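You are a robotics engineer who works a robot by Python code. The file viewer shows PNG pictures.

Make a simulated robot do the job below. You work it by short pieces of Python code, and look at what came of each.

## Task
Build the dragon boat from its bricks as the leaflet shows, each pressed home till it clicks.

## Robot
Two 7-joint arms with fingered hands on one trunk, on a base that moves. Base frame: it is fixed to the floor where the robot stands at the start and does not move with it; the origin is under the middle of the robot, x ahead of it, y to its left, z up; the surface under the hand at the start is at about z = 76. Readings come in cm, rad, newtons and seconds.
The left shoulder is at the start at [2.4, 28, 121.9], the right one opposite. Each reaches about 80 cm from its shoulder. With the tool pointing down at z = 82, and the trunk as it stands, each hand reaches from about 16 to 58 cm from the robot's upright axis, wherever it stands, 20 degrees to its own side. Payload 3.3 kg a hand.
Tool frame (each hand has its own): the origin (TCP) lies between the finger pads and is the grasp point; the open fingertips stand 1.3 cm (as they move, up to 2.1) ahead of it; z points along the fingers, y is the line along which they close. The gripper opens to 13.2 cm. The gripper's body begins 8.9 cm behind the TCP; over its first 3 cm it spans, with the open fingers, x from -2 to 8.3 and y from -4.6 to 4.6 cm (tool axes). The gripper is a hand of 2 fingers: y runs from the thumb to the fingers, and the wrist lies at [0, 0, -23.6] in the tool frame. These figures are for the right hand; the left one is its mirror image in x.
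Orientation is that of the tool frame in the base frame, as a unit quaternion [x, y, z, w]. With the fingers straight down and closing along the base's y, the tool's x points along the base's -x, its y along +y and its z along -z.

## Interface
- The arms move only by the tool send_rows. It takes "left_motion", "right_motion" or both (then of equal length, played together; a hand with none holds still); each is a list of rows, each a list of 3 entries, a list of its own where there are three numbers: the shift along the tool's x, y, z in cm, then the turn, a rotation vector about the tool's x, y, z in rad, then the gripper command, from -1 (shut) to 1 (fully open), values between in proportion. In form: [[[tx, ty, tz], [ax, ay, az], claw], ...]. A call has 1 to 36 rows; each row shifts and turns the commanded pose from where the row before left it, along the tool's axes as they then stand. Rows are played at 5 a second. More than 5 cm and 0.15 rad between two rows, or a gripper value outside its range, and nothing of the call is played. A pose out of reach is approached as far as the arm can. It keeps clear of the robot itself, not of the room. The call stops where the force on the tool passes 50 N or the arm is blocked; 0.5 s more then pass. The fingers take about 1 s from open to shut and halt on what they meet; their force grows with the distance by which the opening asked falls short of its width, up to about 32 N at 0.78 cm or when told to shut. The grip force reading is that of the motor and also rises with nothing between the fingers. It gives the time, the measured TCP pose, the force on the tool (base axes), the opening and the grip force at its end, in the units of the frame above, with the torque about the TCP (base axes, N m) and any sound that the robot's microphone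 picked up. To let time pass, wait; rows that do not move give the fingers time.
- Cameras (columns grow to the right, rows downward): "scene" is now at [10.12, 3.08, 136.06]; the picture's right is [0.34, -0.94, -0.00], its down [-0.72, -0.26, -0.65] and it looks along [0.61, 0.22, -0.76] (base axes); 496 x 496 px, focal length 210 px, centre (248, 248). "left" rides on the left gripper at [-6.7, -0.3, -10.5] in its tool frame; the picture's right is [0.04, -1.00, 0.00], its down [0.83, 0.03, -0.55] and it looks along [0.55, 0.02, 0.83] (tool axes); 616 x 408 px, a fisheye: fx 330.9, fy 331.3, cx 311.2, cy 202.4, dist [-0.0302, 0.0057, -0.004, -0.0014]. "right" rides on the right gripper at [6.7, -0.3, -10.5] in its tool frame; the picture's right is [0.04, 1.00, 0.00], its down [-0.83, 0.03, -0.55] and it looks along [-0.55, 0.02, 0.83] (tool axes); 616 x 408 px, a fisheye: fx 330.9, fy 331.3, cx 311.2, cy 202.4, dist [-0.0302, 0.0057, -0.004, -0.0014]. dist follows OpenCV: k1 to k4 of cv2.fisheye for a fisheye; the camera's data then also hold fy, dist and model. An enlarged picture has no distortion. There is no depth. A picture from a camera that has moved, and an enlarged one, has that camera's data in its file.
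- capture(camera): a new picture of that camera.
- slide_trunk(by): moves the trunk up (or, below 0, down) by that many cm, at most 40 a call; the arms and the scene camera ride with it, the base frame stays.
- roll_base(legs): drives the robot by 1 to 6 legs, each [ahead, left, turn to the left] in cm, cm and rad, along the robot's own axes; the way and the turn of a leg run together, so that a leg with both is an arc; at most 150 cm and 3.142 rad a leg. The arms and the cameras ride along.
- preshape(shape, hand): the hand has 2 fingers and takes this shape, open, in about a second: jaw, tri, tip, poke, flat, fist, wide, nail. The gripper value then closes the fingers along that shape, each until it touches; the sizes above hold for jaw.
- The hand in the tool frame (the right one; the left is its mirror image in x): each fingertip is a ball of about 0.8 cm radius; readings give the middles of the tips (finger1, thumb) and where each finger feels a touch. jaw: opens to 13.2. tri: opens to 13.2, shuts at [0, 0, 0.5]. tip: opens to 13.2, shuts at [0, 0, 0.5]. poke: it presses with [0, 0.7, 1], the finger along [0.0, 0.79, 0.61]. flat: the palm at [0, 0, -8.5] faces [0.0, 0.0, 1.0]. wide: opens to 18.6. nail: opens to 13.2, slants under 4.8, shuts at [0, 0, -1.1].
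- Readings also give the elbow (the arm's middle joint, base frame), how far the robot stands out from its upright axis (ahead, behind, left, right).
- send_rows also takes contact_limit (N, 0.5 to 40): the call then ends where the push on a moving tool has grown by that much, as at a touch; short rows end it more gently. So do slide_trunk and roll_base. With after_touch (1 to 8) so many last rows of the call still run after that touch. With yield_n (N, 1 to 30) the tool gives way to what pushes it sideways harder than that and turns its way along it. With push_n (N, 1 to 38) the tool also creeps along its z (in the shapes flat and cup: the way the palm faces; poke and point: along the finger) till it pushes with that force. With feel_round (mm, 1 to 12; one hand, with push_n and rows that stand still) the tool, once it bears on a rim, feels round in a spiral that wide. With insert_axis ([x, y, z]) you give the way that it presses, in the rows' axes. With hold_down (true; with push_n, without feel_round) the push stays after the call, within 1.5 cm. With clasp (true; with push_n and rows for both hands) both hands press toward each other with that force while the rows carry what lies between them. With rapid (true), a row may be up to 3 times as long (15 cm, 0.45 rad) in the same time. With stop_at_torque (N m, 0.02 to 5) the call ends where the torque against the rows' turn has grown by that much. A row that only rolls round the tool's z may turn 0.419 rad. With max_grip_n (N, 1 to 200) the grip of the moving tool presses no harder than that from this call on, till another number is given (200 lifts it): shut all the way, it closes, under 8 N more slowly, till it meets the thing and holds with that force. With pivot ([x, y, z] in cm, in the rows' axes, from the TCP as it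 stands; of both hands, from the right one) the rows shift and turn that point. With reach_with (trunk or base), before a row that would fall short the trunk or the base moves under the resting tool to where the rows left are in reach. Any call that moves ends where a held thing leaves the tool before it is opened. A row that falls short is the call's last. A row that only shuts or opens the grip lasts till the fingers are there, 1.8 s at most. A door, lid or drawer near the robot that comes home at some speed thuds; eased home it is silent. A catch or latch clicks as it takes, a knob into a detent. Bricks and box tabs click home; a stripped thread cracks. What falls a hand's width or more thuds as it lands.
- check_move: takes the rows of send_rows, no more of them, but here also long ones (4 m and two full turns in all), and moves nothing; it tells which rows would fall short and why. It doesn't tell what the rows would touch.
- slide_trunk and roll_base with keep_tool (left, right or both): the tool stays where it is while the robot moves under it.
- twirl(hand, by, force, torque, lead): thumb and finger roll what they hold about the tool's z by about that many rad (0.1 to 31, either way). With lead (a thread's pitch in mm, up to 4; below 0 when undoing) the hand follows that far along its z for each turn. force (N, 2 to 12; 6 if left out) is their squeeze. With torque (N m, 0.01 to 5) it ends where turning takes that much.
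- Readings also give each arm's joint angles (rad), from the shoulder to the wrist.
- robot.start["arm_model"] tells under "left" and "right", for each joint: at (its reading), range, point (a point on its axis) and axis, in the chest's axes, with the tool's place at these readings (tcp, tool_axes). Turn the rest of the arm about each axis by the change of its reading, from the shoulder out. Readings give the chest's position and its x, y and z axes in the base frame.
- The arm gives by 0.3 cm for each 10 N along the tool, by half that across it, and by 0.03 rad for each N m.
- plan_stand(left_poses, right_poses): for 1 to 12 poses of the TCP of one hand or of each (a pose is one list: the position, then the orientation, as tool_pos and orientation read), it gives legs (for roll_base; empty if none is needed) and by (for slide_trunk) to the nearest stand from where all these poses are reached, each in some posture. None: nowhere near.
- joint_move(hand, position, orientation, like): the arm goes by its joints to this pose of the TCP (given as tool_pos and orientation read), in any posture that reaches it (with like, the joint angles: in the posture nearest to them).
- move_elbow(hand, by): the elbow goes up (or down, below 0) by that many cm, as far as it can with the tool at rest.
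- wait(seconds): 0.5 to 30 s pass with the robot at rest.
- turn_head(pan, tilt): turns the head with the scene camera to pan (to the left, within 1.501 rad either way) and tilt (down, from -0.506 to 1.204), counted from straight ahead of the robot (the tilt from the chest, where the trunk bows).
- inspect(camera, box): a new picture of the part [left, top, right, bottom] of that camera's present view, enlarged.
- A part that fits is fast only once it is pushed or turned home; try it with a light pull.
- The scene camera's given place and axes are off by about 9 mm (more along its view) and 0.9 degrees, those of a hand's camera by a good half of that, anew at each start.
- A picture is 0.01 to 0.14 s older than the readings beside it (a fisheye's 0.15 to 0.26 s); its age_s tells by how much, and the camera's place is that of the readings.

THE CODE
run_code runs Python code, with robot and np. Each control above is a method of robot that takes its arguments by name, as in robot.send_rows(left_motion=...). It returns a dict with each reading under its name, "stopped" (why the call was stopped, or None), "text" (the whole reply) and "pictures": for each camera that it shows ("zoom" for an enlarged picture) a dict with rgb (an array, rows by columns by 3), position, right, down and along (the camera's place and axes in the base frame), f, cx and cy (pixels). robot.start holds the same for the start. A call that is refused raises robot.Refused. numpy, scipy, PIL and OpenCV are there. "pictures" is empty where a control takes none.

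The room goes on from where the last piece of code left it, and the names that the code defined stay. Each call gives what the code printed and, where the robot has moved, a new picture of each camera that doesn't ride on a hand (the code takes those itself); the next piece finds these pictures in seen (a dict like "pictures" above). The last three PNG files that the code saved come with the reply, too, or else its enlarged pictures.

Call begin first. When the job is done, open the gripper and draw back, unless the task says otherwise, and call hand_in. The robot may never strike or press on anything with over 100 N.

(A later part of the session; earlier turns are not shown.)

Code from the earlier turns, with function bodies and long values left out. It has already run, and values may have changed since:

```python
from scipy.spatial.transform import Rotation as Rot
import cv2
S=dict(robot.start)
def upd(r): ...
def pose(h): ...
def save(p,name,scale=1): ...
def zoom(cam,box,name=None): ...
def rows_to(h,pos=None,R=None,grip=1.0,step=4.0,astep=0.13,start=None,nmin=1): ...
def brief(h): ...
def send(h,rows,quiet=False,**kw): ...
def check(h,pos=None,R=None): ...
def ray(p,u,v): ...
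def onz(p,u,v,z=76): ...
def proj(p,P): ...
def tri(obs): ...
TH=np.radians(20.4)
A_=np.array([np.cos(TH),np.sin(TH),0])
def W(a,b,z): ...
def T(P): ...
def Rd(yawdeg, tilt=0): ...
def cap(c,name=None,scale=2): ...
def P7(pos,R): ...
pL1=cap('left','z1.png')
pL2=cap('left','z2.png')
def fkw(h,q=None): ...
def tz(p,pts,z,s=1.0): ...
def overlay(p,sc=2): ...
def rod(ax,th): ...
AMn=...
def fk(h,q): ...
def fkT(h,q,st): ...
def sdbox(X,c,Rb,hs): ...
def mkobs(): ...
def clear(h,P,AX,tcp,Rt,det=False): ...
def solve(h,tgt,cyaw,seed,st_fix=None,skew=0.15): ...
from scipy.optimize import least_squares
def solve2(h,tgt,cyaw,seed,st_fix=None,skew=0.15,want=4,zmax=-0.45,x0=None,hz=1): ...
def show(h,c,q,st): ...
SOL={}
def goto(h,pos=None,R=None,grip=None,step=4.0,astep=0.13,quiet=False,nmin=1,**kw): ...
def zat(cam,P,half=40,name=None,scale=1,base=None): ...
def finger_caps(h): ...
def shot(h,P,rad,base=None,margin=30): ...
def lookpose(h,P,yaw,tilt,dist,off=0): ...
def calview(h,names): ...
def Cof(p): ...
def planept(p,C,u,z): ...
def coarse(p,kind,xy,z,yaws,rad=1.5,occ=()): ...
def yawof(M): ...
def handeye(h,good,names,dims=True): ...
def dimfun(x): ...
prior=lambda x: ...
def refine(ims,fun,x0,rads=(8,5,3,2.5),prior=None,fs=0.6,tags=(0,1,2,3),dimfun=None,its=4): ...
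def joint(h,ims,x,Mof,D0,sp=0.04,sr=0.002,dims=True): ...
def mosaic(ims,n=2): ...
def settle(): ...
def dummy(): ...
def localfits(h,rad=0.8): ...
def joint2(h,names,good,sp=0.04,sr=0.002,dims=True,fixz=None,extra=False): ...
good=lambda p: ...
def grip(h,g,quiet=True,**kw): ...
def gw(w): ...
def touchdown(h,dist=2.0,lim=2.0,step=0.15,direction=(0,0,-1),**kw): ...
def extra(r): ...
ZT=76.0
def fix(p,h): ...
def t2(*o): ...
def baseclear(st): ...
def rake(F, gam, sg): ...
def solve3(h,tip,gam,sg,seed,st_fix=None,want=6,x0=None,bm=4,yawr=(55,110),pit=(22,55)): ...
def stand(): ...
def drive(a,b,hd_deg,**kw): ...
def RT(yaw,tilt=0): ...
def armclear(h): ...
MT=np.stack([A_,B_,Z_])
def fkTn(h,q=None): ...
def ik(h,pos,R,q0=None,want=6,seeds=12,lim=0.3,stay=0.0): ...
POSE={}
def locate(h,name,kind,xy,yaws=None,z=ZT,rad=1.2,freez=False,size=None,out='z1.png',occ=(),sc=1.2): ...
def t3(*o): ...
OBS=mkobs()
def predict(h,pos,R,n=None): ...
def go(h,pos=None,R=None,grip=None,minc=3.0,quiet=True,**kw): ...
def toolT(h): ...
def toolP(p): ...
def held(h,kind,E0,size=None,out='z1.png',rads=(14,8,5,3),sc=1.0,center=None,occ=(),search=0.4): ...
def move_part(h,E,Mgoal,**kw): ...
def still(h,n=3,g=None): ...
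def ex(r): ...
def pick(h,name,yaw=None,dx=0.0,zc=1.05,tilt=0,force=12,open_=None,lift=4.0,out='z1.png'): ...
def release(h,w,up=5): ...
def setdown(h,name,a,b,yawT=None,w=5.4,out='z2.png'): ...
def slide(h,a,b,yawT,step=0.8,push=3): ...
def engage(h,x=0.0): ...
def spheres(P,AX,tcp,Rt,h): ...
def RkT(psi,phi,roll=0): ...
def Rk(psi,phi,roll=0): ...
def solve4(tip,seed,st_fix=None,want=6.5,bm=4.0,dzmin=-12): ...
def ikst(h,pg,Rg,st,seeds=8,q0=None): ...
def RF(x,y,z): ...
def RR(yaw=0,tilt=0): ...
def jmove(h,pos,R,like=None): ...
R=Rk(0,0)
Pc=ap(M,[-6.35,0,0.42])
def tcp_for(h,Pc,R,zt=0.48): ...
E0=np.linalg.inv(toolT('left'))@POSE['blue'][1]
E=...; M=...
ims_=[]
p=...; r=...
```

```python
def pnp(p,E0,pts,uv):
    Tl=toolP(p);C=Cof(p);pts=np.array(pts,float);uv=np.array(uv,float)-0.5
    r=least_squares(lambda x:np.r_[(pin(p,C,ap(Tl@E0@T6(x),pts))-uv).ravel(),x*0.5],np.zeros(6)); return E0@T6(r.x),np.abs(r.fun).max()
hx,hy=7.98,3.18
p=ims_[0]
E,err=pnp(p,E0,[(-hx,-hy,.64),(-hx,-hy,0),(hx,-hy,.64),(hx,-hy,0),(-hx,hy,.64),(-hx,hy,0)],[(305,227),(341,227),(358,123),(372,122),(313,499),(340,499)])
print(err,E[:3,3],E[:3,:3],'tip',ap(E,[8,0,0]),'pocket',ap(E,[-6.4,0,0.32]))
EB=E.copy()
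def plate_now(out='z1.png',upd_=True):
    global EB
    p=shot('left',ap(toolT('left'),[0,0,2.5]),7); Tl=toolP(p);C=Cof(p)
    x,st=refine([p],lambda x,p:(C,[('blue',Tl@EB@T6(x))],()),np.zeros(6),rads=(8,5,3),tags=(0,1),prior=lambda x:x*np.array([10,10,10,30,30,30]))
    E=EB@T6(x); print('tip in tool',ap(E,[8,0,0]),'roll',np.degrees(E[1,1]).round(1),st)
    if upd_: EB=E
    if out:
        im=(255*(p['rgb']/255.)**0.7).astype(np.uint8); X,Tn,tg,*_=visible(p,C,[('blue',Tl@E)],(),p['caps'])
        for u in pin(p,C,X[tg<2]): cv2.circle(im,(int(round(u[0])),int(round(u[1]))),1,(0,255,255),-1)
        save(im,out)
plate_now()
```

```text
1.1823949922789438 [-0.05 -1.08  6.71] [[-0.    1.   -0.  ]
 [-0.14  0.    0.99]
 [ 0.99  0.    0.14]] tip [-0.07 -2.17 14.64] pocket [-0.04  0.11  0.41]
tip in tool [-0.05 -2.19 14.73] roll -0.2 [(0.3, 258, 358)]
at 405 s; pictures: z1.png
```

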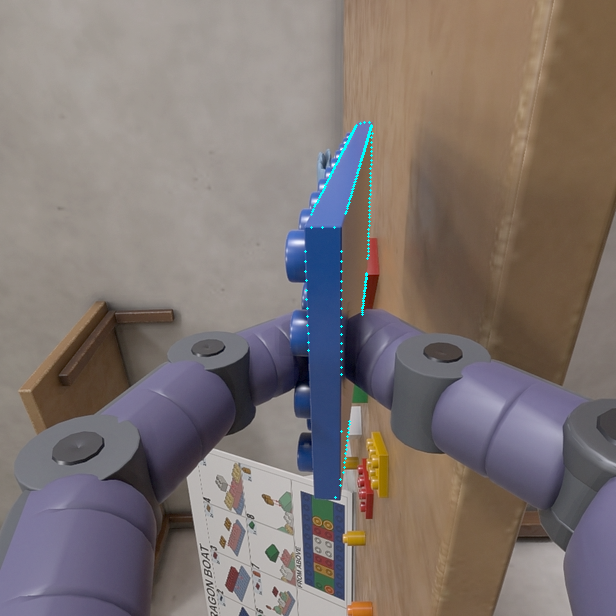

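```python
TIP=ap(EB,[8,0,0])
def rakepose(tip,psi,phi):
    Rg=RkT(psi,phi); return np.array(tip,float)-Rg@TIP,Rg
def ikobs(pg,Rg,st,q0,want=7,stay=0.5):
    rng=AMn['left']['rng']
    def res(q):
        F=fkT('left',q,st); return np.r_[(F[2]-pg)*5,Rot.from_matrix(F[3]@Rg.T).as_rotvec()*150,np.minimum(np.minimum(q-rng[:,0],rng[:,1]-q)-0.2,0)*8,np.minimum(clear('left',*F)[:14]-want,0)*0.5,(q-q0)*stay]
    r=least_squares(res,q0,bounds=(rng[:,0]+0.02,rng[:,1]-0.02),max_nfev=60); return r.cost,r.x
for st in [np.array([9.5,-13.3,np.radians(-66),-12]),np.array([8.5,-13.0,np.radians(-70),-12])]:
    print(st,baseclear(st).min())
    q=SOL['flat'][0][1].copy()
    for tip,psi,phi in [([91.5,48.6,76.4],74,20),([91.5,48.6,76.4],77,20),([91.5,48.6,76.4],80,20),([91,40,76.4],77,20),([90,30,76.4],77,20),([88,20,76.4],70,22),([86,12,76.4],55,25),([88,5,85],45,20)]:
        pg,Rg=rakepose(tip,psi,phi); c,q=ikobs(pg,Rg,st,q); F=fkT('left',q,st)
        print(tip,psi,round(c,1),q,'err',np.linalg.norm(F[2]-pg).round(2),{k:v for k,v in clear('left',*F,det=True).items() if v[0]<6.5})
```

```text
[  9.5  -13.3   -1.15 -12.  ] 4.107863290117798
[91.5, 48.6, 76.4] 74 2.2 [ 0.31  0.93  1.43  0.61  0.98 -0.19 -0.1 ] err 0.07 {'leaf': (4.6, 11), 'stand': (4.4, 17), 'table': (5.1, 21), 'stand2': (5.9, 17)}
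[91.5, 48.6, 76.4] 77 3.5 [ 0.52  1.09  1.69  0.37  0.92  0.22 -0.26] err 0.18 {'leaf': (4.2, 13), 'stand': (5.5, 17), 'wall': (5.4, 20), 'table': (5.1, 21)}
[91.5, 48.6, 76.4] 80 6.1 [ 0.91  1.12  2.44  0.59  0.06  0.67 -1.33] err 0.14 {'leaf': (2.3, 13), 'wall': (4.0, 20), 'table': (5.1, 21)}
[91, 40, 76.4] 77 0.1 [ 1.27  0.82  2.17  1.06 -0.01  0.51 -1.34] err 0.0 {'wall': (5.8, 20), 'table': (5.1, 21)}
[90, 30, 76.4] 77 0.0 [ 1.39  0.57  2.14  1.21 -0.06  0.62 -1.31] err 0.0 {'table': (5.1, 21), 'shirt': (5.4, 17)}
[88, 20, 76.4] 70 0.0 [ 1.53  0.26  2.15  1.54 -0.09  0.5  -1.29] err 0.0 {'table': (5.7, 21), 'shirt': (2.7, 21)}
[86, 12, 76.4] 55 0.1 [ 1.63 -0.04  2.2   1.96 -0.12  0.15 -1.29] err 0.0 {'shirt': (2.7, 21)}
[88, 5, 85] 45 0.0 [ 1.85 -0.2   2.27  2.11 -0.32  0.12 -1.43] err 0.0 {}
[  8.5  -13.    -1.22 -12.  ] 3.6760821355039663
[91.5, 48.6, 76.4] 74 2.3 [ 0.13  1.04  1.52  0.4   0.95 -0.22  0.07] err 0.07 {'leaf': (4.4, 11), 'stand': (4.4, 17), 'table': (5.1, 21), 'stand2': (5.9, 17)}
[91.5, 48.6, 76.4] 77 6.9 [ 0.48  1.15  2.19  0.45  0.66  0.45 -0.65] err 0.2 {'leaf': (1.9, 13), 'stand': (5.5, 17), 'wall': (5.4, 20), 'table': (5.1, 21)}
[91.5, 48.6, 76.4] 80 12.7 [ 0.59  1.21  2.55  0.45  0.3   0.68 -1.09] err 0.51 {'leaf': (1.6, 13), 'stand': (6.4, 18), 'wall': (4.5, 20), 'table': (5.2, 21)}
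[91, 40, 76.4] 77 0.1 [ 1.07  0.89  2.08  0.98  0.29  0.49 -1.1 ] err 0.0 {'wall': (5.8, 20), 'table': (5.1, 21)}
[90, 30, 76.4] 77 0.0 [ 1.24  0.64  1.97  1.17  0.29  0.59 -1.07] err 0.0 {'table': (5.1, 21), 'shirt': (5.4, 17)}
[88, 20, 76.4] 70 0.0 [ 1.35  0.3   1.91  1.53  0.28  0.45 -1.1 ] err 0.0 {'table': (5.7, 21), 'shirt': (2.7, 21)}
[86, 12, 76.4] 55 0.1 [ 1.4  -0.04  1.91  1.97  0.25  0.09 -1.18] err 0.0 {'shirt': (2.7, 21)}
[88, 5, 85] 45 0.0 [ 1.65 -0.21  2.    2.13 -0.02  0.07 -1.37] err 0.0 {}
at 405 s; pictures: none, as the robot has not moved
```

```python
def onx(p,u,v,x):
    d=ray(p,u,v);o=np.array(p['position']);return o+d*(x-o[0])/d[0]
f1=fix(pL1,'left');f2=fix(pL2,'left');f0=fix(robot.start['pictures']['left'],'left') if 'left' in robot.start['pictures'] else None
for x in (8,11,14): print(x,onx(f1,1000/2,648/2,x),onx(f1,790/2,712/2,x),onx(f2,700/2,797/2,x))
print('corner',onx(f1,750/2,738/2,10),onx(f1,750/2,738/2,13))
goto('left',W(23,-28,86),step=1.5,quiet=True); goto('left',W(26,-26,96),Rk(0,15),step=2,astep=0.06); settle(); plate_now(None)
```

```text
8 [ 8.    9.21 98.  ] [ 8.   19.19 99.64] [ 8.    0.88 99.04]
11 [11.   11.29 99.87] [ 11.    19.94 101.29] [11.    1.12 99.51]
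14 [ 14.    13.37 101.73] [ 14.    20.68 102.93] [14.    1.35 99.98]
corner [ 10.    21.2  101.66] [ 13.    21.73 103.17]
left pos [33.48, -15.21, 95.78] q [0.452, 0.652, 0.5, 0.348] F [-0.4, -0.5, -0.2] T [-0.02, 0.04, -0.01] w 0.29 gf 24.7 stop None
tip in tool [-0.15 -2.16 14.74] roll -1.6 [(0.29, 241, 356)]
at 408 s; pictures: scene, 727_zoom.png
```

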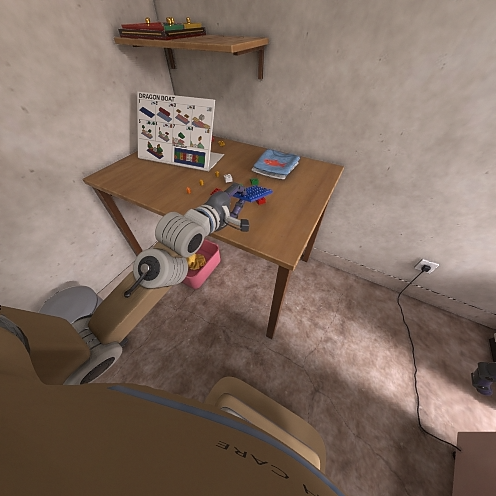

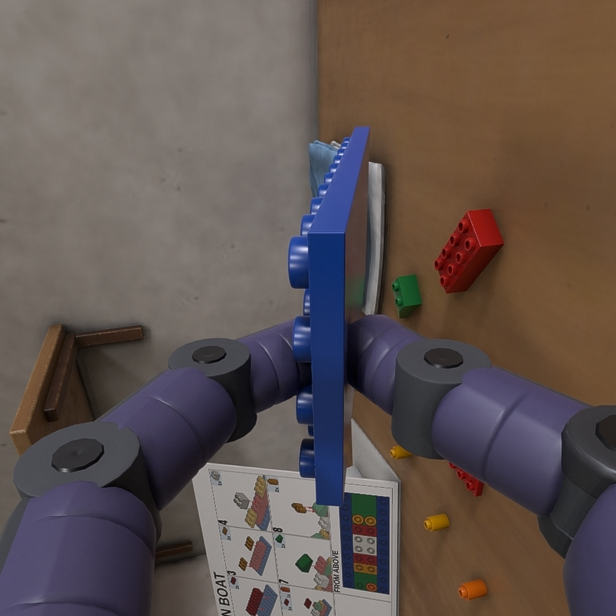

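```python
drive(-26,-54,-65)
ST=np.array([9.8,-13.2,np.radians(-65),-12]); cur=stand()
pg,Rg=rakepose([87,0,88],38,20)
q=np.array([1.2,0.1,1.5,2.0,0.5,-0.2,-0.8]); c,q=ikobs(pg,Rg,ST,q); print(c,q,fkT('left',q,ST)[0][3])
off=np.array([cur[0]-ST[0],cur[1]-ST[1],cur[3]-ST[3]]); print(pg+off,T(pose('left')[0]))
QS=q
print(check('left',MT.T@(pg+off),Rot.from_matrix(MT.T@Rg)))
```

```text
stand [-26.26 -54.3 ] -65.5 dz -4.7 None ['left_touch: [[-0.01, 0.51, 0.44], [-0.04, -0.21, 0.45]]']
0.4261678698377741 [ 0.8  -0.27  0.63  2.19  1.3  -0.   -1.25] [ 40.02 -25.7   91.21]
[ 40.6  -49.13 102.42] [ 21.08 -90.13  95.93]
left hand would fall short: row 5, 6, 7, 8, 9, 10, 11, 12, 13 (row 5: the arm would meet the robot's body; short by 0.9 cm and 0.035 rad; another posture of the arm reaches the last pose; with reach_with the robot looks for a place from which the rows are in reach)
left fingertips at the last pose, as now bent (base frame): [[55.5, -31.3, 102.9], [55.2, -31.9, 101.4]]
at 411 s; pictures: scene
```

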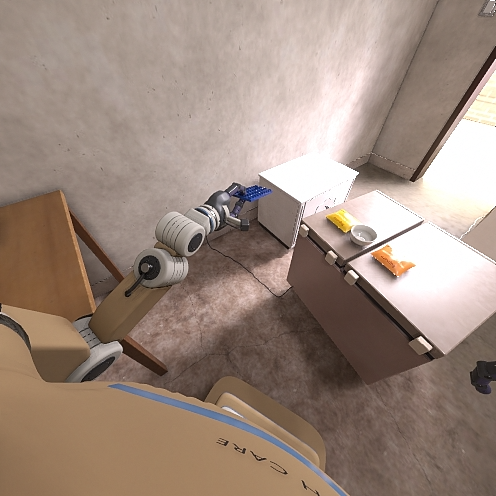

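```python
q1=np.array(S['left_joint angles']); print(q1)
qm=(q1+QS)/2; F=fkTn('left',qm); print(qm,F[2],F[3])
jmove('left',MT.T@F[2],Rot.from_matrix(MT.T@F[3]),qm)
jmove('left',MT.T@(pg+off),Rot.from_matrix(MT.T@Rg),QS); settle()
upd(robot.turn_head(pan=1.3,tilt=0.7))
plate_now()
```

```text
[ 0.07  0.26 -0.21  2.19  0.2  -0.9   0.15]
[ 0.44 -0.    0.21  2.19  0.75 -0.45 -0.55] [ 42.69 -71.35 117.35] [[ 0.27 -0.23  0.94]
 [ 0.95  0.23 -0.21]
 [-0.17  0.95  0.28]]
[ 42.69 -71.35 117.32] [0.429, -0.009, 0.206, 2.215, 0.756, -0.461, -0.56] ['left_touch: [[-0.06, 0.45, 0.45], [-0.02, -0.23, 0.52]]'] {}
[ 40.58 -49.   102.41] [0.826, -0.279, 0.681, 2.213, 1.255, -0.023, -1.267] ['left_touch: [[0.06, 0.25, 0.44], [-0.01, -0.3, 0.52]]'] {}
tip in tool [ 0.17 -2.19 14.85] roll -1.9 [(0.83, 143, 358)]
at 416 s; pictures: scene, z1.png
```

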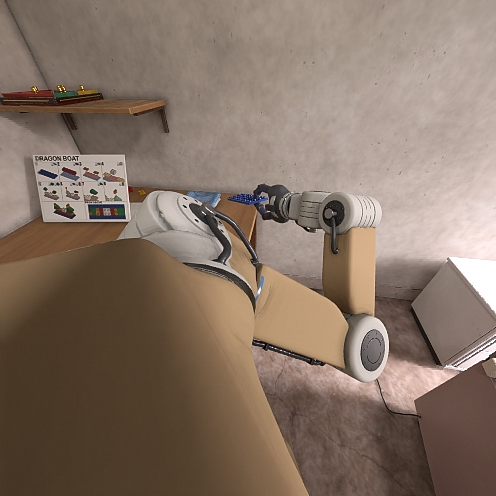

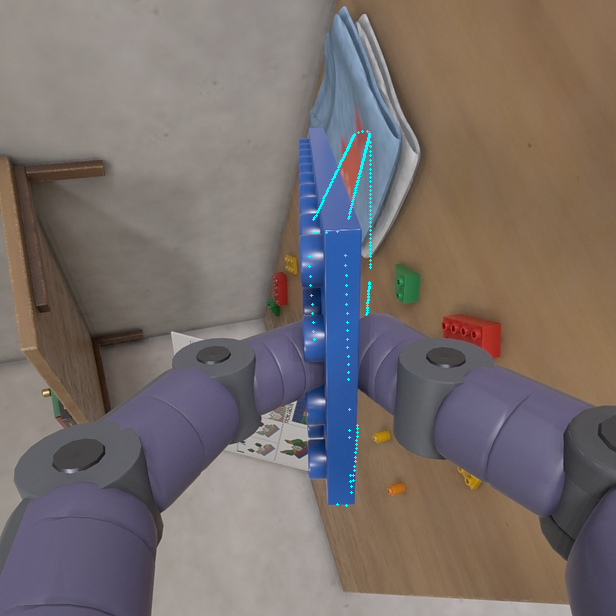

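```python
def plate_now(out='z1.png',upd_=True,p=None):
    global EB,TIP
    if p is None: p=shot('left',ap(toolT('left'),[0,0,2.5]),7)
    Tl=toolP(p);C=Cof(p); best=(-1,None)
    piv=Tp(-6.4,0,0.32,0); ipiv=np.linalg.inv(piv)
    for pit in np.radians(np.arange(-16,16.1,0.7)):
        for rol in np.radians([-3,0,3]):
            E=EB@piv@T6([0,0,0,rol,pit,0])@ipiv
            X,Tn,tg,*_=visible(p,C,[('blue',Tl@E)],(),p['caps']); m=tg<2
            sh,s=shift_search(p,C,X[m][::2],Tn[m][::2],6,2,1.5)
            if s>best[0]: best=(s,E)
    E1=best[1]
    x,st=refine([p],lambda x,p:(C,[('blue',Tl@E1@T6(x))],()),np.zeros(6),rads=(7,5,3,2.5),tags=(0,1),prior=lambda x:x*np.array([20,20,10,30,30,100]))
    E=E1@T6(x); print('plate: tip in tool',ap(E,[8,0,0]),'pocket',ap(E,[-6.4,0,0.32]),'pitch down',np.degrees(-E[1,0]).round(1),'roll',np.degrees(E[1,1]).round(1),st)
    if upd_: EB=E;TIP=ap(EB,[8,0,0])
    if out:
        im=(255*(p['rgb']/255.)**0.7).astype(np.uint8); X,Tn,tg,*_=visible(p,C,[('blue',Tl@E)],(),p['caps'])
        for u in pin(p,C,X[tg<2]): cv2.circle(im,(int(round(u[0])),int(round(u[1]))),1,(0,255,255),-1)
        save(im,out)
EB=Tm(np.array([[0,1,0],[0,0,1],[1,0,0.]]),[-0.05,-0.25,6.8])
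plate_now(); print(S['left_fingertips'],S['left_width'],S['left_grip_force'])
```

```text
plate: tip in tool [-0.04 -0.06 14.82] pocket [-0.03  0.02  0.42] pitch down -0.9 roll 0.1 [(0.24, 214, 859)]
[[-0.04, 0.71, 0.29], [0.03, -0.92, 0.39]] 0.14 24.6
at 416 s; pictures: z1.png
```

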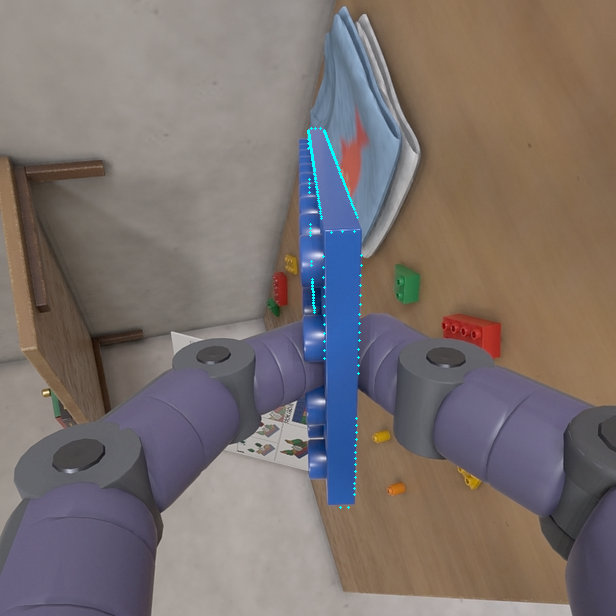

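```python
def legtub():
    a,b,hd,_=stand(); c,s=np.cos(hd),np.sin(hd); f=lambda p:np.round([c*(p[0]-a)+s*(p[1]-b),-s*(p[0]-a)+c*(p[1]-b)],1)
    print('leg',f((27.7,-38.5)),f((31.5,-38.5)),'tub',f((30,15.5)),'model',baseclear(stand()).min().round(1),armclear('left'))
drive(-21,-26,-65); legtub()
drive(0,-17,-65); legtub(); print(S['stands out'])
```

```text
stand [-20.89 -25.36] -65.3 dz -4.5 None ['left_touch: [[-0.04, 0.44, 0.3], [-0.03, -0.38, 0.49]]']
leg [32.2 38.7] [33.8 42.1] tub [-15.9  63.3] model 16.1 {}
stand [ -0.45 -17.03] -65.3 dz -4.5 None ['left_touch: [[0.01, 0.45, 0.41], [-0.05, -0.28, 0.45]]']
leg [31.3 16.6] [32.8 20.1] tub [-16.8  41.2] model 5.1 {}
[35.9, 30.2, 64.8, 51.2]
at 421 s; pictures: scene
```

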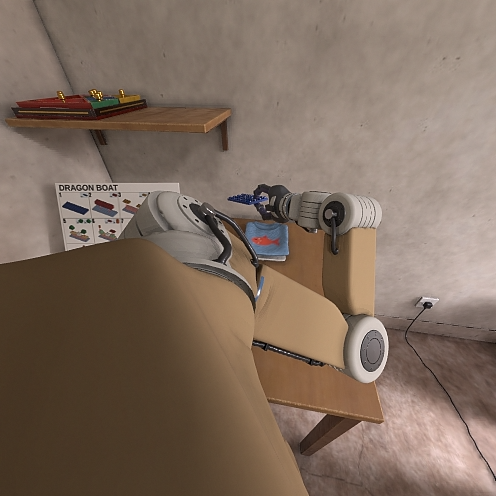

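```python
drive(9.3,-13.1,-65.3); legtub()
r=upd(robot.slide_trunk(by=-7.5)); print(r['stopped'],stand(),T(pose('left')[0]),S['left_joint angles']); legtub(); settle()
plate_now(None)
pp=fix(cap('left','z1.png'),'left')
```

```text
stand [  9.66 -13.24] -65.1 dz -4.5 None ['left_touch: [[0.06, 0.4, 0.44], [0.0, -0.28, 0.42]]']
leg [30.5  5.8] [32.1  9.2] tub [-17.5  30.5] model 4.2 {}
None [  9.62 -13.26  -1.14 -11.88] [76.46 -7.99 94.99] [0.869, -0.298, 0.712, 2.238, 1.22, -0.024, -1.292]
leg [30.5  5.8] [32.1  9.2] tub [-17.5  30.6] model 4.2 {'table': (8.9, 6)}
plate: tip in tool [-0.02 -0.3  14.85] pocket [-0.03 -0.03  0.45] pitch down -0.2 roll -1.6 [(0.22, 229, 742)]
at 424 s; pictures: scene, z1.png
```

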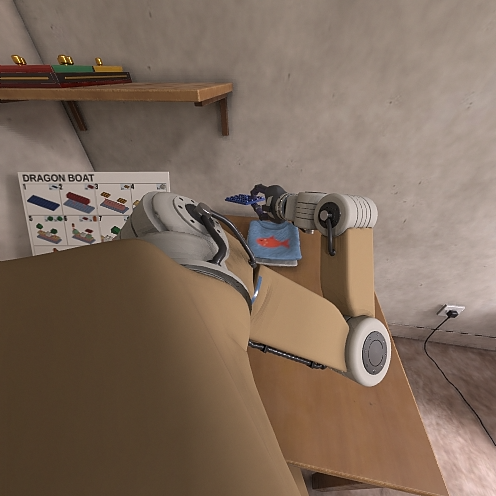

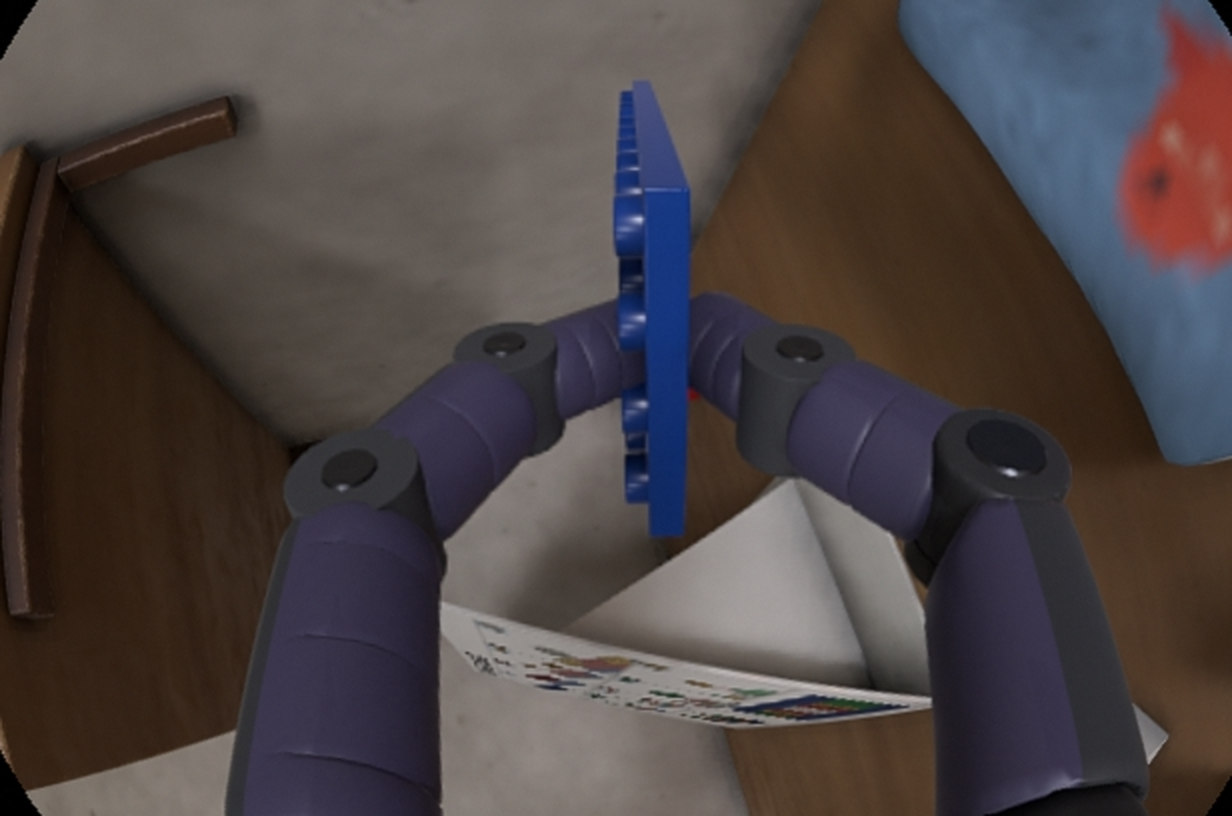

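```python
OBS['shirt']=(np.array([83.5,-14,77.5]),np.eye(3),np.array([13,10.3,1.8]))
def tipT(): return T(ap(toolT('left'),TIP))
def rake_to(tip,psi,phi,step=2.0,minc=2.5,show_=True,**kw):
    pg,Rg=rakepose(tip,psi,phi)
    r=go('left',MT.T@pg,Rot.from_matrix(MT.T@Rg),step=step,astep=0.06,minc=minc,**kw)
    if show_: print('tip',tipT(),S['left_joint angles'],{k:v for k,v in armclear('left').items() if v[0]<7},'F',S['left_ft_force'])
    return r
rake_to([89,10,85],55,25)
rake_to([90,20,83],70,30)
rake_to([90.5,29.8,80],76,32); settle()
plate_now(None)
def rakeview(out='z1.png',names=('yp2','r2','s22'),rad=9):
    p=shot('left',ap(toolT('left'),TIP+[0,-1,-3]),rad,margin=5); C=Cof(p)
    im=draw(p,C,[POSE[n] for n in names],caps=p['caps'],sc=1.5); save(np.rot90(im,-1).copy(),out); return p
p=rakeview()
```

```text
tip [89.09 10.13 84.89] [1.021, -0.023, 0.991, 1.861, 1.213, 0.051, -1.047] {} F [0.1, 0.1, -0.1]
tip [90.03 19.88 83.04] [1.199, 0.353, 1.159, 1.426, 1.236, 0.164, -0.881] {} F [0.1, 0.3, -0.1]
tip [90.55 29.94 80.08] [1.169, 0.63, 1.328, 1.178, 1.138, 0.143, -0.792] {'wall': (6.6, 20)} F [0.8, 0.1, -0.1]
plate: tip in tool [-0.08 -1.28 14.77] pocket [-0.15  0.12  0.43] pitch down 4.3 roll 0.6 [(0.21, 243, 423)]
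at 430 s; pictures: scene, z1.png
```

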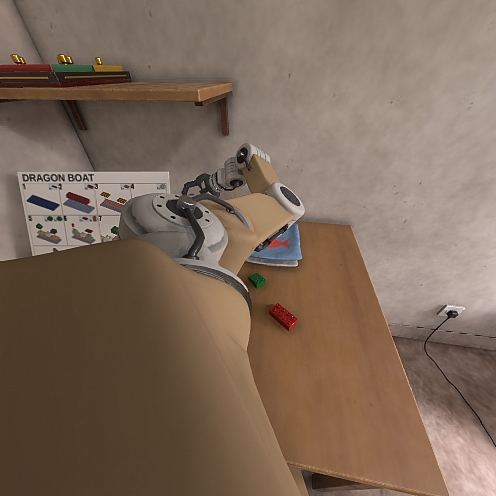

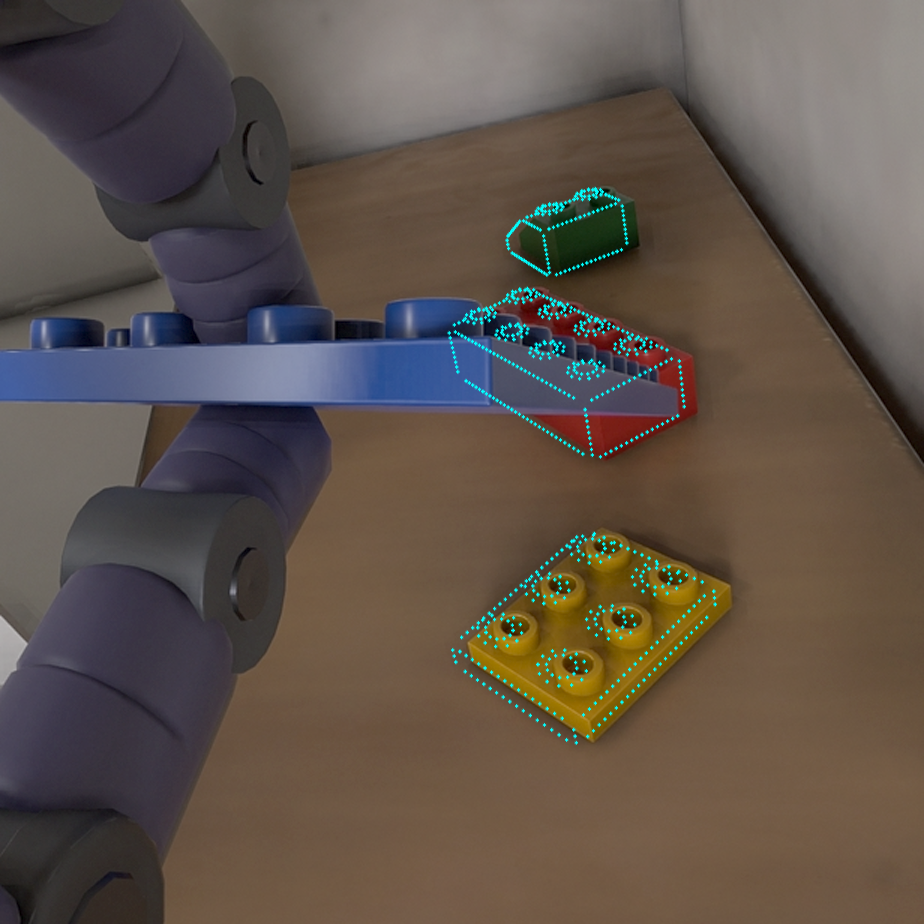

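```python
rake_to([90.9,29.9,77.2],76,29,step=1); settle(); plate_now(None)
rake_to([90.9,29.9,76.1],76,29,step=0.5,contact_limit=3); settle(); plate_now(None); print(tipT())
rake_to([89.3,22,76.1],76,29,step=0.8,contact_limit=3); settle(); plate_now(None); print(tipT())
p=rakeview(names=('r2','s22'))
```

```text
tip [90.81 29.79 77.03] [1.105, 0.621, 1.398, 1.091, 1.08, 0.202, -0.682] {'wall': (6.0, 20)} F [0.0, -0.7, -0.3]
plate: tip in tool [-0.02 -1.22 14.76] pocket [-0.24  0.17  0.42] pitch down 4.3 roll 2.0 [(0.13, 187, 374)]
tip [90.95 30.1  76.15] [1.089, 0.627, 1.422, 1.063, 1.065, 0.209, -0.656] {'wall': (5.9, 20)} F [0.9, -0.4, 0.1]
plate: tip in tool [-0.   -1.22 14.76] pocket [-0.26  0.17  0.42] pitch down 4.2 roll 2.1 [(0.09, 188, 376)]
[90.94 30.09 76.16]
tip [89.09 21.82 76.27] [1.152, 0.435, 1.349, 1.147, 1.155, 0.312, -0.602] {'shirt': (6.8, 18)} F [0.1, -0.2, 0.9]
plate: tip in tool [-0.04 -1.23 14.73] pocket [-0.18  0.12  0.39] pitch down 4.1 roll 0.5 [(0.2, 242, 435)]
[89.11 21.78 76.29]
at 438 s; pictures: scene, z1.png
```

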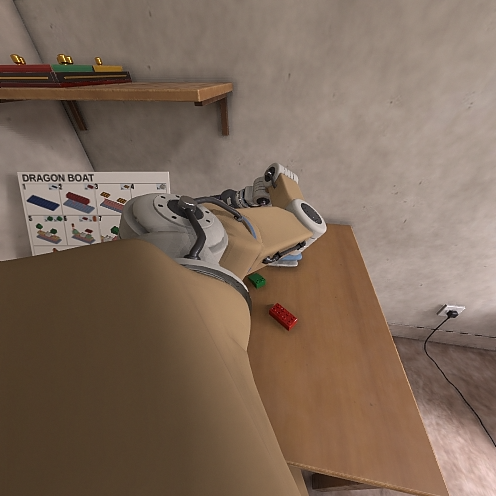

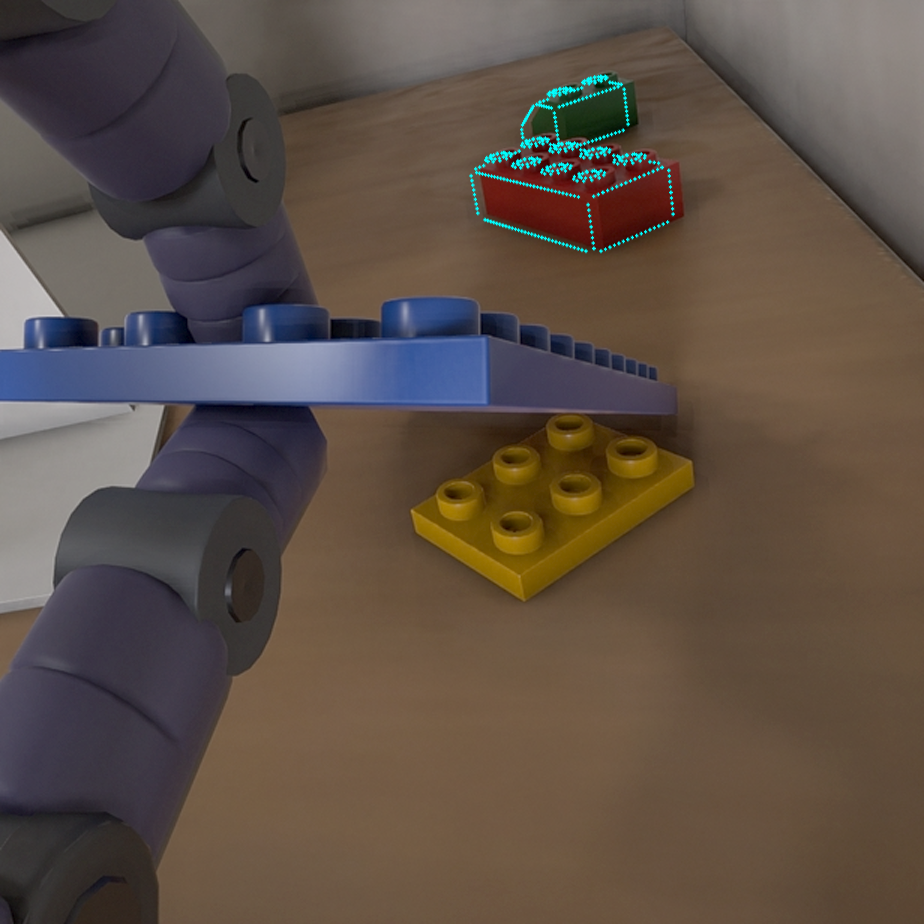

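```python
rake_to([87.8,14.5,76.1],64,32,step=0.8,contact_limit=3); settle(); plate_now(None)
rake_to([85,9.5,76.1],48,33,step=0.8,contact_limit=3); settle(); plate_now(None); print(tipT())
p=rakeview(names=('r2',))
```

```text
tip [87.65 14.7  76.15] [1.056, 0.134, 1.213, 1.632, 1.183, 0.049, -0.873] {'shirt': (5.2, 21)} F [0.2, 1.1, -0.2]
plate: tip in tool [-0.   -1.16 14.73] pocket [-0.08  0.13  0.38] pitch down 3.9 roll 0.1 [(0.1, 265, 437)]
tip [85.17  9.36 75.87] [0.93, -0.147, 1.152, 2.128, 1.152, -0.234, -1.194] {'shirt': (4.7, 21)} F [-0.5, -0.9, -0.2]
plate: tip in tool [ 0.03 -1.06 14.78] pocket [-0.08  0.12  0.43] pitch down 3.4 roll 0.1 [(0.17, 209, 381)]
[85.22  9.47 75.92]
at 446 s; pictures: scene, z1.png
```

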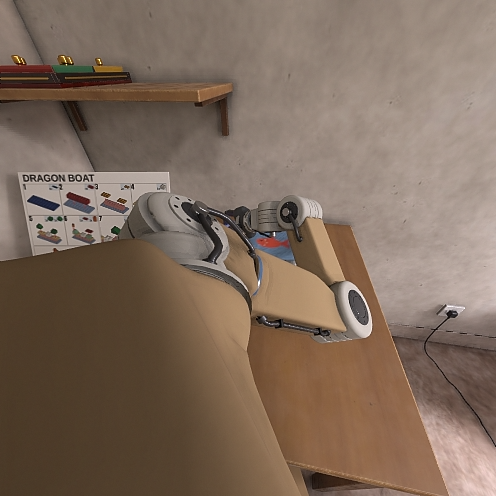

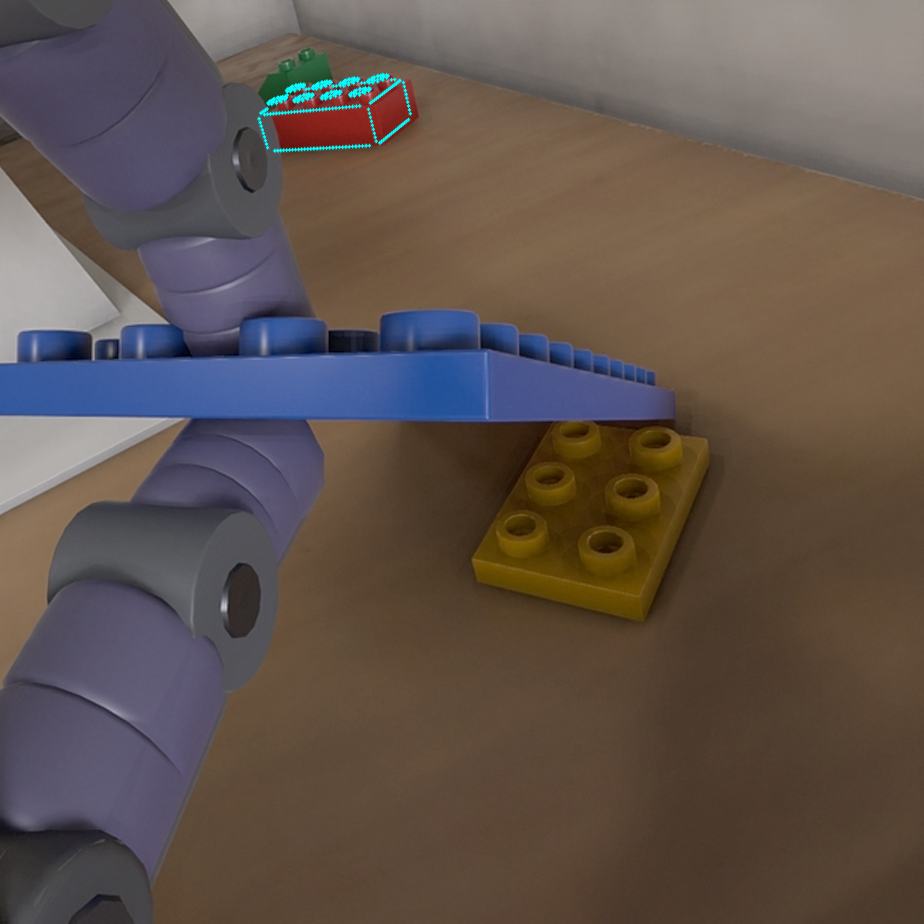

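```python
def rocc(): return [('blue',toolT('left')@EB)]
rake_to([85.8,10.2,79],48,33,step=1); settle(); plate_now(None)
M,p=locate('left','yp2','p23',W(83.7,5.5,0)[:2],np.radians(np.arange(35,65,4))+TH,rad=1.5,occ=rocc(),size=5,sc=1)
r=upd(robot.slide_trunk(by=10,keep_tool='left')); print(r['stopped'],stand(),S['left_joint angles'],tipT(),armclear('left'))
```

```text
tip [85.86 10.24 79.14] [1.016, -0.08, 1.122, 2.15, 1.194, -0.216, -1.328] {} F [-0.7, 0.7, 0.1]
plate: tip in tool [-0.01 -1.21 14.79] pocket [-0.08  0.13  0.45] pitch down 4.1 roll 0.4 [(0.13, 252, 416)]
yp2 score 2.06 T [84.08  5.59 76.  ] yawT 37.3 [(0.43, 262, 264)]
None [  9.62 -13.26  -1.14  -2.25] [0.768, -0.168, 1.253, 1.932, 1.025, -0.241, -0.881] [85.81 10.15 78.93] {'shirt': (7.7, 21)}
at 449 s; pictures: scene, z1.png
```

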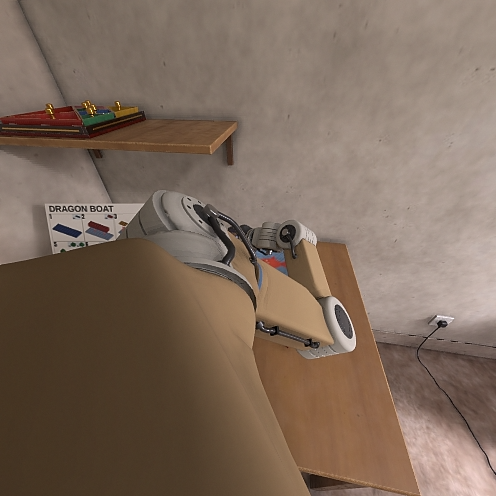

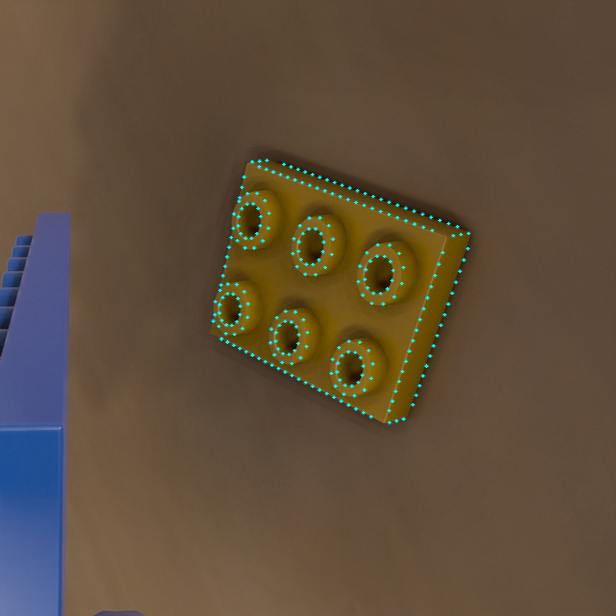

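```python
rake_to([88.8,7.2,79],20,31,step=1.5); settle(); plate_now(None)
rake_to([88.7,7.2,76.1],20,31,step=0.7,contact_limit=3); settle(); plate_now(None)
rake_to([82,5.0,76.1],18,31,step=0.8,contact_limit=3)
pg,Rg=rakepose([77,3.6,76.1],15,31); print(check('left',MT.T@pg,Rot.from_matrix(MT.T@Rg)))
p=rakeview(names=('r2',))
```

```text
tip [88.75  7.29 78.96] [0.01, -0.148, 0.977, 2.208, 0.812, -0.909, -0.478] {} F [-0.6, 0.2, -0.2]
plate: tip in tool [-0.01 -1.17 14.82] pocket [-0.08  0.16  0.48] pitch down 4.0 roll 0.7 [(0.17, 252, 429)]
tip [88.66  7.2  76.07] [-0.04, -0.185, 0.969, 2.124, 0.705, -0.813, -0.314] {'shirt': (6.1, 21)} F [0.0, -0.4, -0.6]
plate: tip in tool [-0.01 -1.17 14.83] pocket [-0.08  0.13  0.48] pitch down 3.9 roll 0.2 [(0.2, 270, 443)]
tip [81.94  5.04 76.2 ] [-0.407, -0.122, 0.461, 2.313, 1.175, -0.761, -0.284] {} F [0.6, 0.8, -0.9]
every row is in reach
left fingertips at the last pose, as now bent (base frame): [[61.7, 23.7, 85.1], [61.1, 23.2, 83.9]]
at 459 s; pictures: scene, z1.png
```

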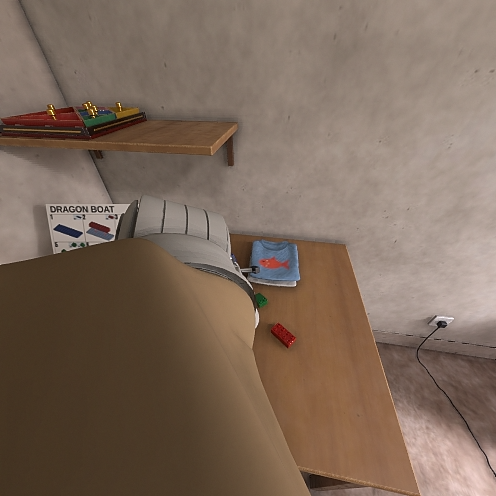

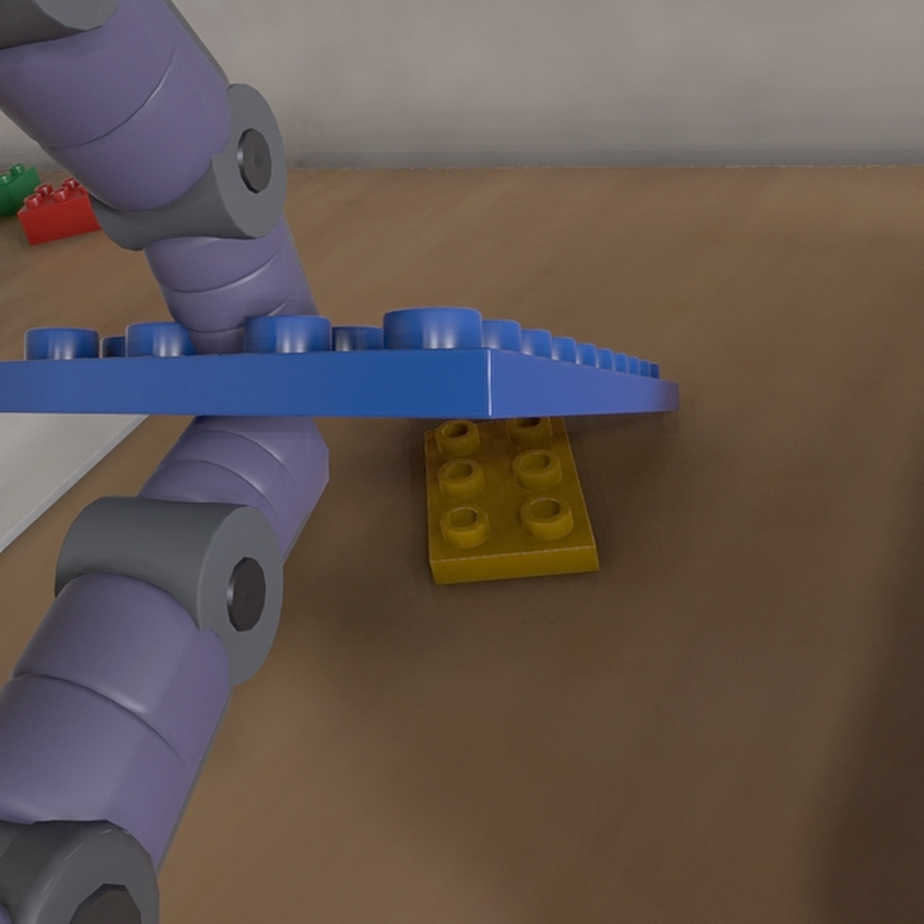

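```python
rake_to([76.5,3.5,76.1],15,31,step=0.8,contact_limit=3)
rake_to([77.8,3.8,79.5],15,31,step=1); settle(); plate_now(None)
locate('left','yp2','p23',W(73,2.8,0)[:2],np.radians(np.arange(10,40,4))+TH,rad=1.5,occ=rocc(),size=5,out=None)
rake_to([86,7,81],25,30); rake_to([88,12,82],50,30)
r=upd(robot.slide_trunk(by=-10,keep_tool='left')); print(r['stopped'],stand(),S['left_joint angles'],tipT(),armclear('left'))
rake_to([90,22,82],70,29)
rake_to([91,32,81.5],76,28)
rake_to([91.5,40.8,80.5],76,27); settle(); plate_now(None)
locate('left','r2','b24',POSE['r2'][1][:2,3],[yawof(POSE['r2'][1])],rad=0.8,occ=rocc(),size=5,out=None)
p=rakeview(names=('r2','s22'))
```

```text
tip [76.61  3.29 76.13] [-0.609, -0.164, 0.206, 2.442, 1.265, -0.616, -0.244] {} F [-1.3, -0.3, -0.1]
SHORT ["left hand out of reach, approached as far as the arm can: row 3 (row 3: the arm would meet the robot's body; short by 0.8 cm and 0.0 rad)", "left joints allow a turn about the tool's z of: [0.873, -3.316]"]
tip [77.25  3.58 77.66] [-0.567, -0.169, 0.257, 2.51, 1.299, -0.672, -0.363] {} F [0.6, 0.2, -0.7]
plate: tip in tool [-0.04 -1.01 14.9 ] pocket [-0.03  0.12  0.54] pitch down 3.2 roll -0.1 [(0.17, 192, 381)]
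yp2 score 1.94 T [73.36  2.62 75.96] yawT 29.9 [(0.4, 221, 238)]
tip [85.77  6.97 81.29] [0.091, -0.159, 0.796, 2.32, 1.25, -0.766, -0.829] {} F [0.2, -0.6, -0.5]
tip [88.2  12.25 81.76] [0.648, -0.031, 1.054, 1.838, 1.215, -0.265, -0.805] {} F [-0.1, -0.3, -0.1]
None [  9.62 -13.26  -1.14 -11.77] [0.897, 0.072, 0.951, 2.044, 1.374, -0.23, -1.251] [88.26 12.21 81.76] {'table': (9.0, 6), 'shirt': (9.9, 21)}
tip [89.9  21.97 81.73] [1.121, 0.379, 1.175, 1.449, 1.223, 0.098, -0.86] {} F [0.0, -0.5, -0.7]
tip [90.83 32.14 81.68] [1.122, 0.667, 1.304, 1.148, 1.131, 0.138, -0.768] {'wall': (6.3, 20)} F [0.4, 1.2, -0.7]
tip [91.74 40.72 80.4 ] [0.995, 0.852, 1.468, 1.004, 0.99, 0.066, -0.747] {'leaf': (5.7, 14), 'wall': (5.7, 20)} F [0.7, -0.3, -1.0]
plate: tip in tool [-0.06 -1.01 14.88] pocket [-0.06  0.12  0.53] pitch down 3.2 roll -0.2 [(0.22, 203, 377)]
r2 score 2.02 T [91.3  35.08 75.9 ] yawT 123.6 [(0.6, 344, 353)]
at 474 s; pictures: scene, z1.png
```

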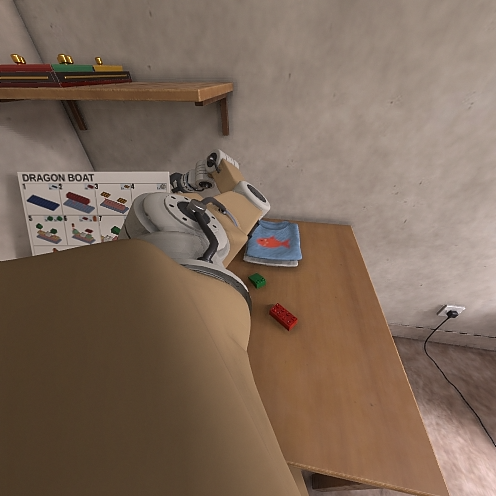

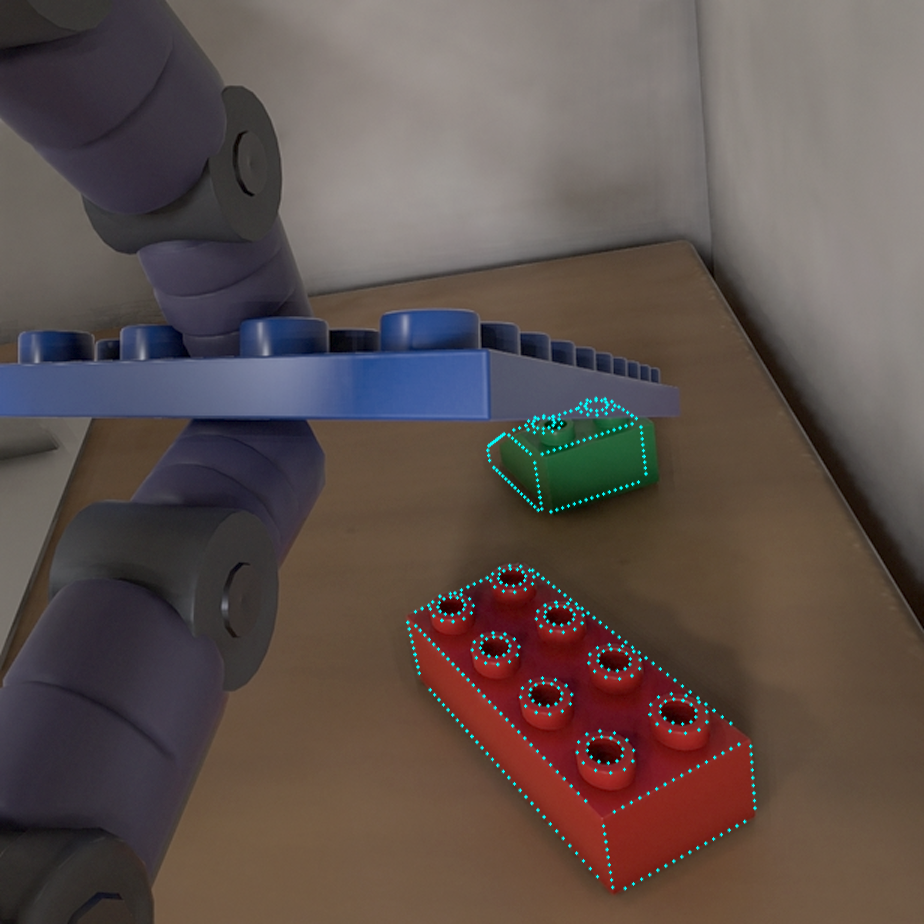

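```python
rake_to([91.3,41.5,78.3],76,28,step=0.8); settle(); plate_now(None)
rake_to([91.3,41.5,76.6],76,28,step=0.5,contact_limit=3); settle()
rake_to([89.9,32,76.4],76,30,step=0.7,contact_limit=3); settle(); plate_now(None); print(tipT())
p=rakeview(names=('s22',))
```

```text
tip [91.16 41.59 78.54] [0.948, 0.864, 1.534, 0.958, 0.962, 0.084, -0.714] {'leaf': (5.6, 14), 'wall': (5.9, 20)} F [-0.2, 0.1, 0.3]
plate: tip in tool [-0.1  -1.03 14.87] pocket [-0.07  0.11  0.51] pitch down 3.3 roll -0.4 [(0.22, 195, 365)]
tip [91.22 41.5  76.4 ] [0.906, 0.85, 1.585, 0.941, 0.932, 0.084, -0.686] {'leaf': (6.0, 14), 'stand': (6.9, 18), 'wall': (6.1, 20)} F [-0.3, -0.3, -0.4]
tip [89.95 31.91 76.51] [1.044, 0.63, 1.415, 1.152, 1.079, 0.11, -0.71] {} F [-0.5, 0.4, -0.5]
plate: tip in tool [-0.06 -0.86 14.88] pocket [-0.07  0.12  0.51] pitch down 2.7 roll -0.2 [(0.24, 194, 394)]
[89.95 32.03 76.65]
at 482 s; pictures: scene, z1.png
```

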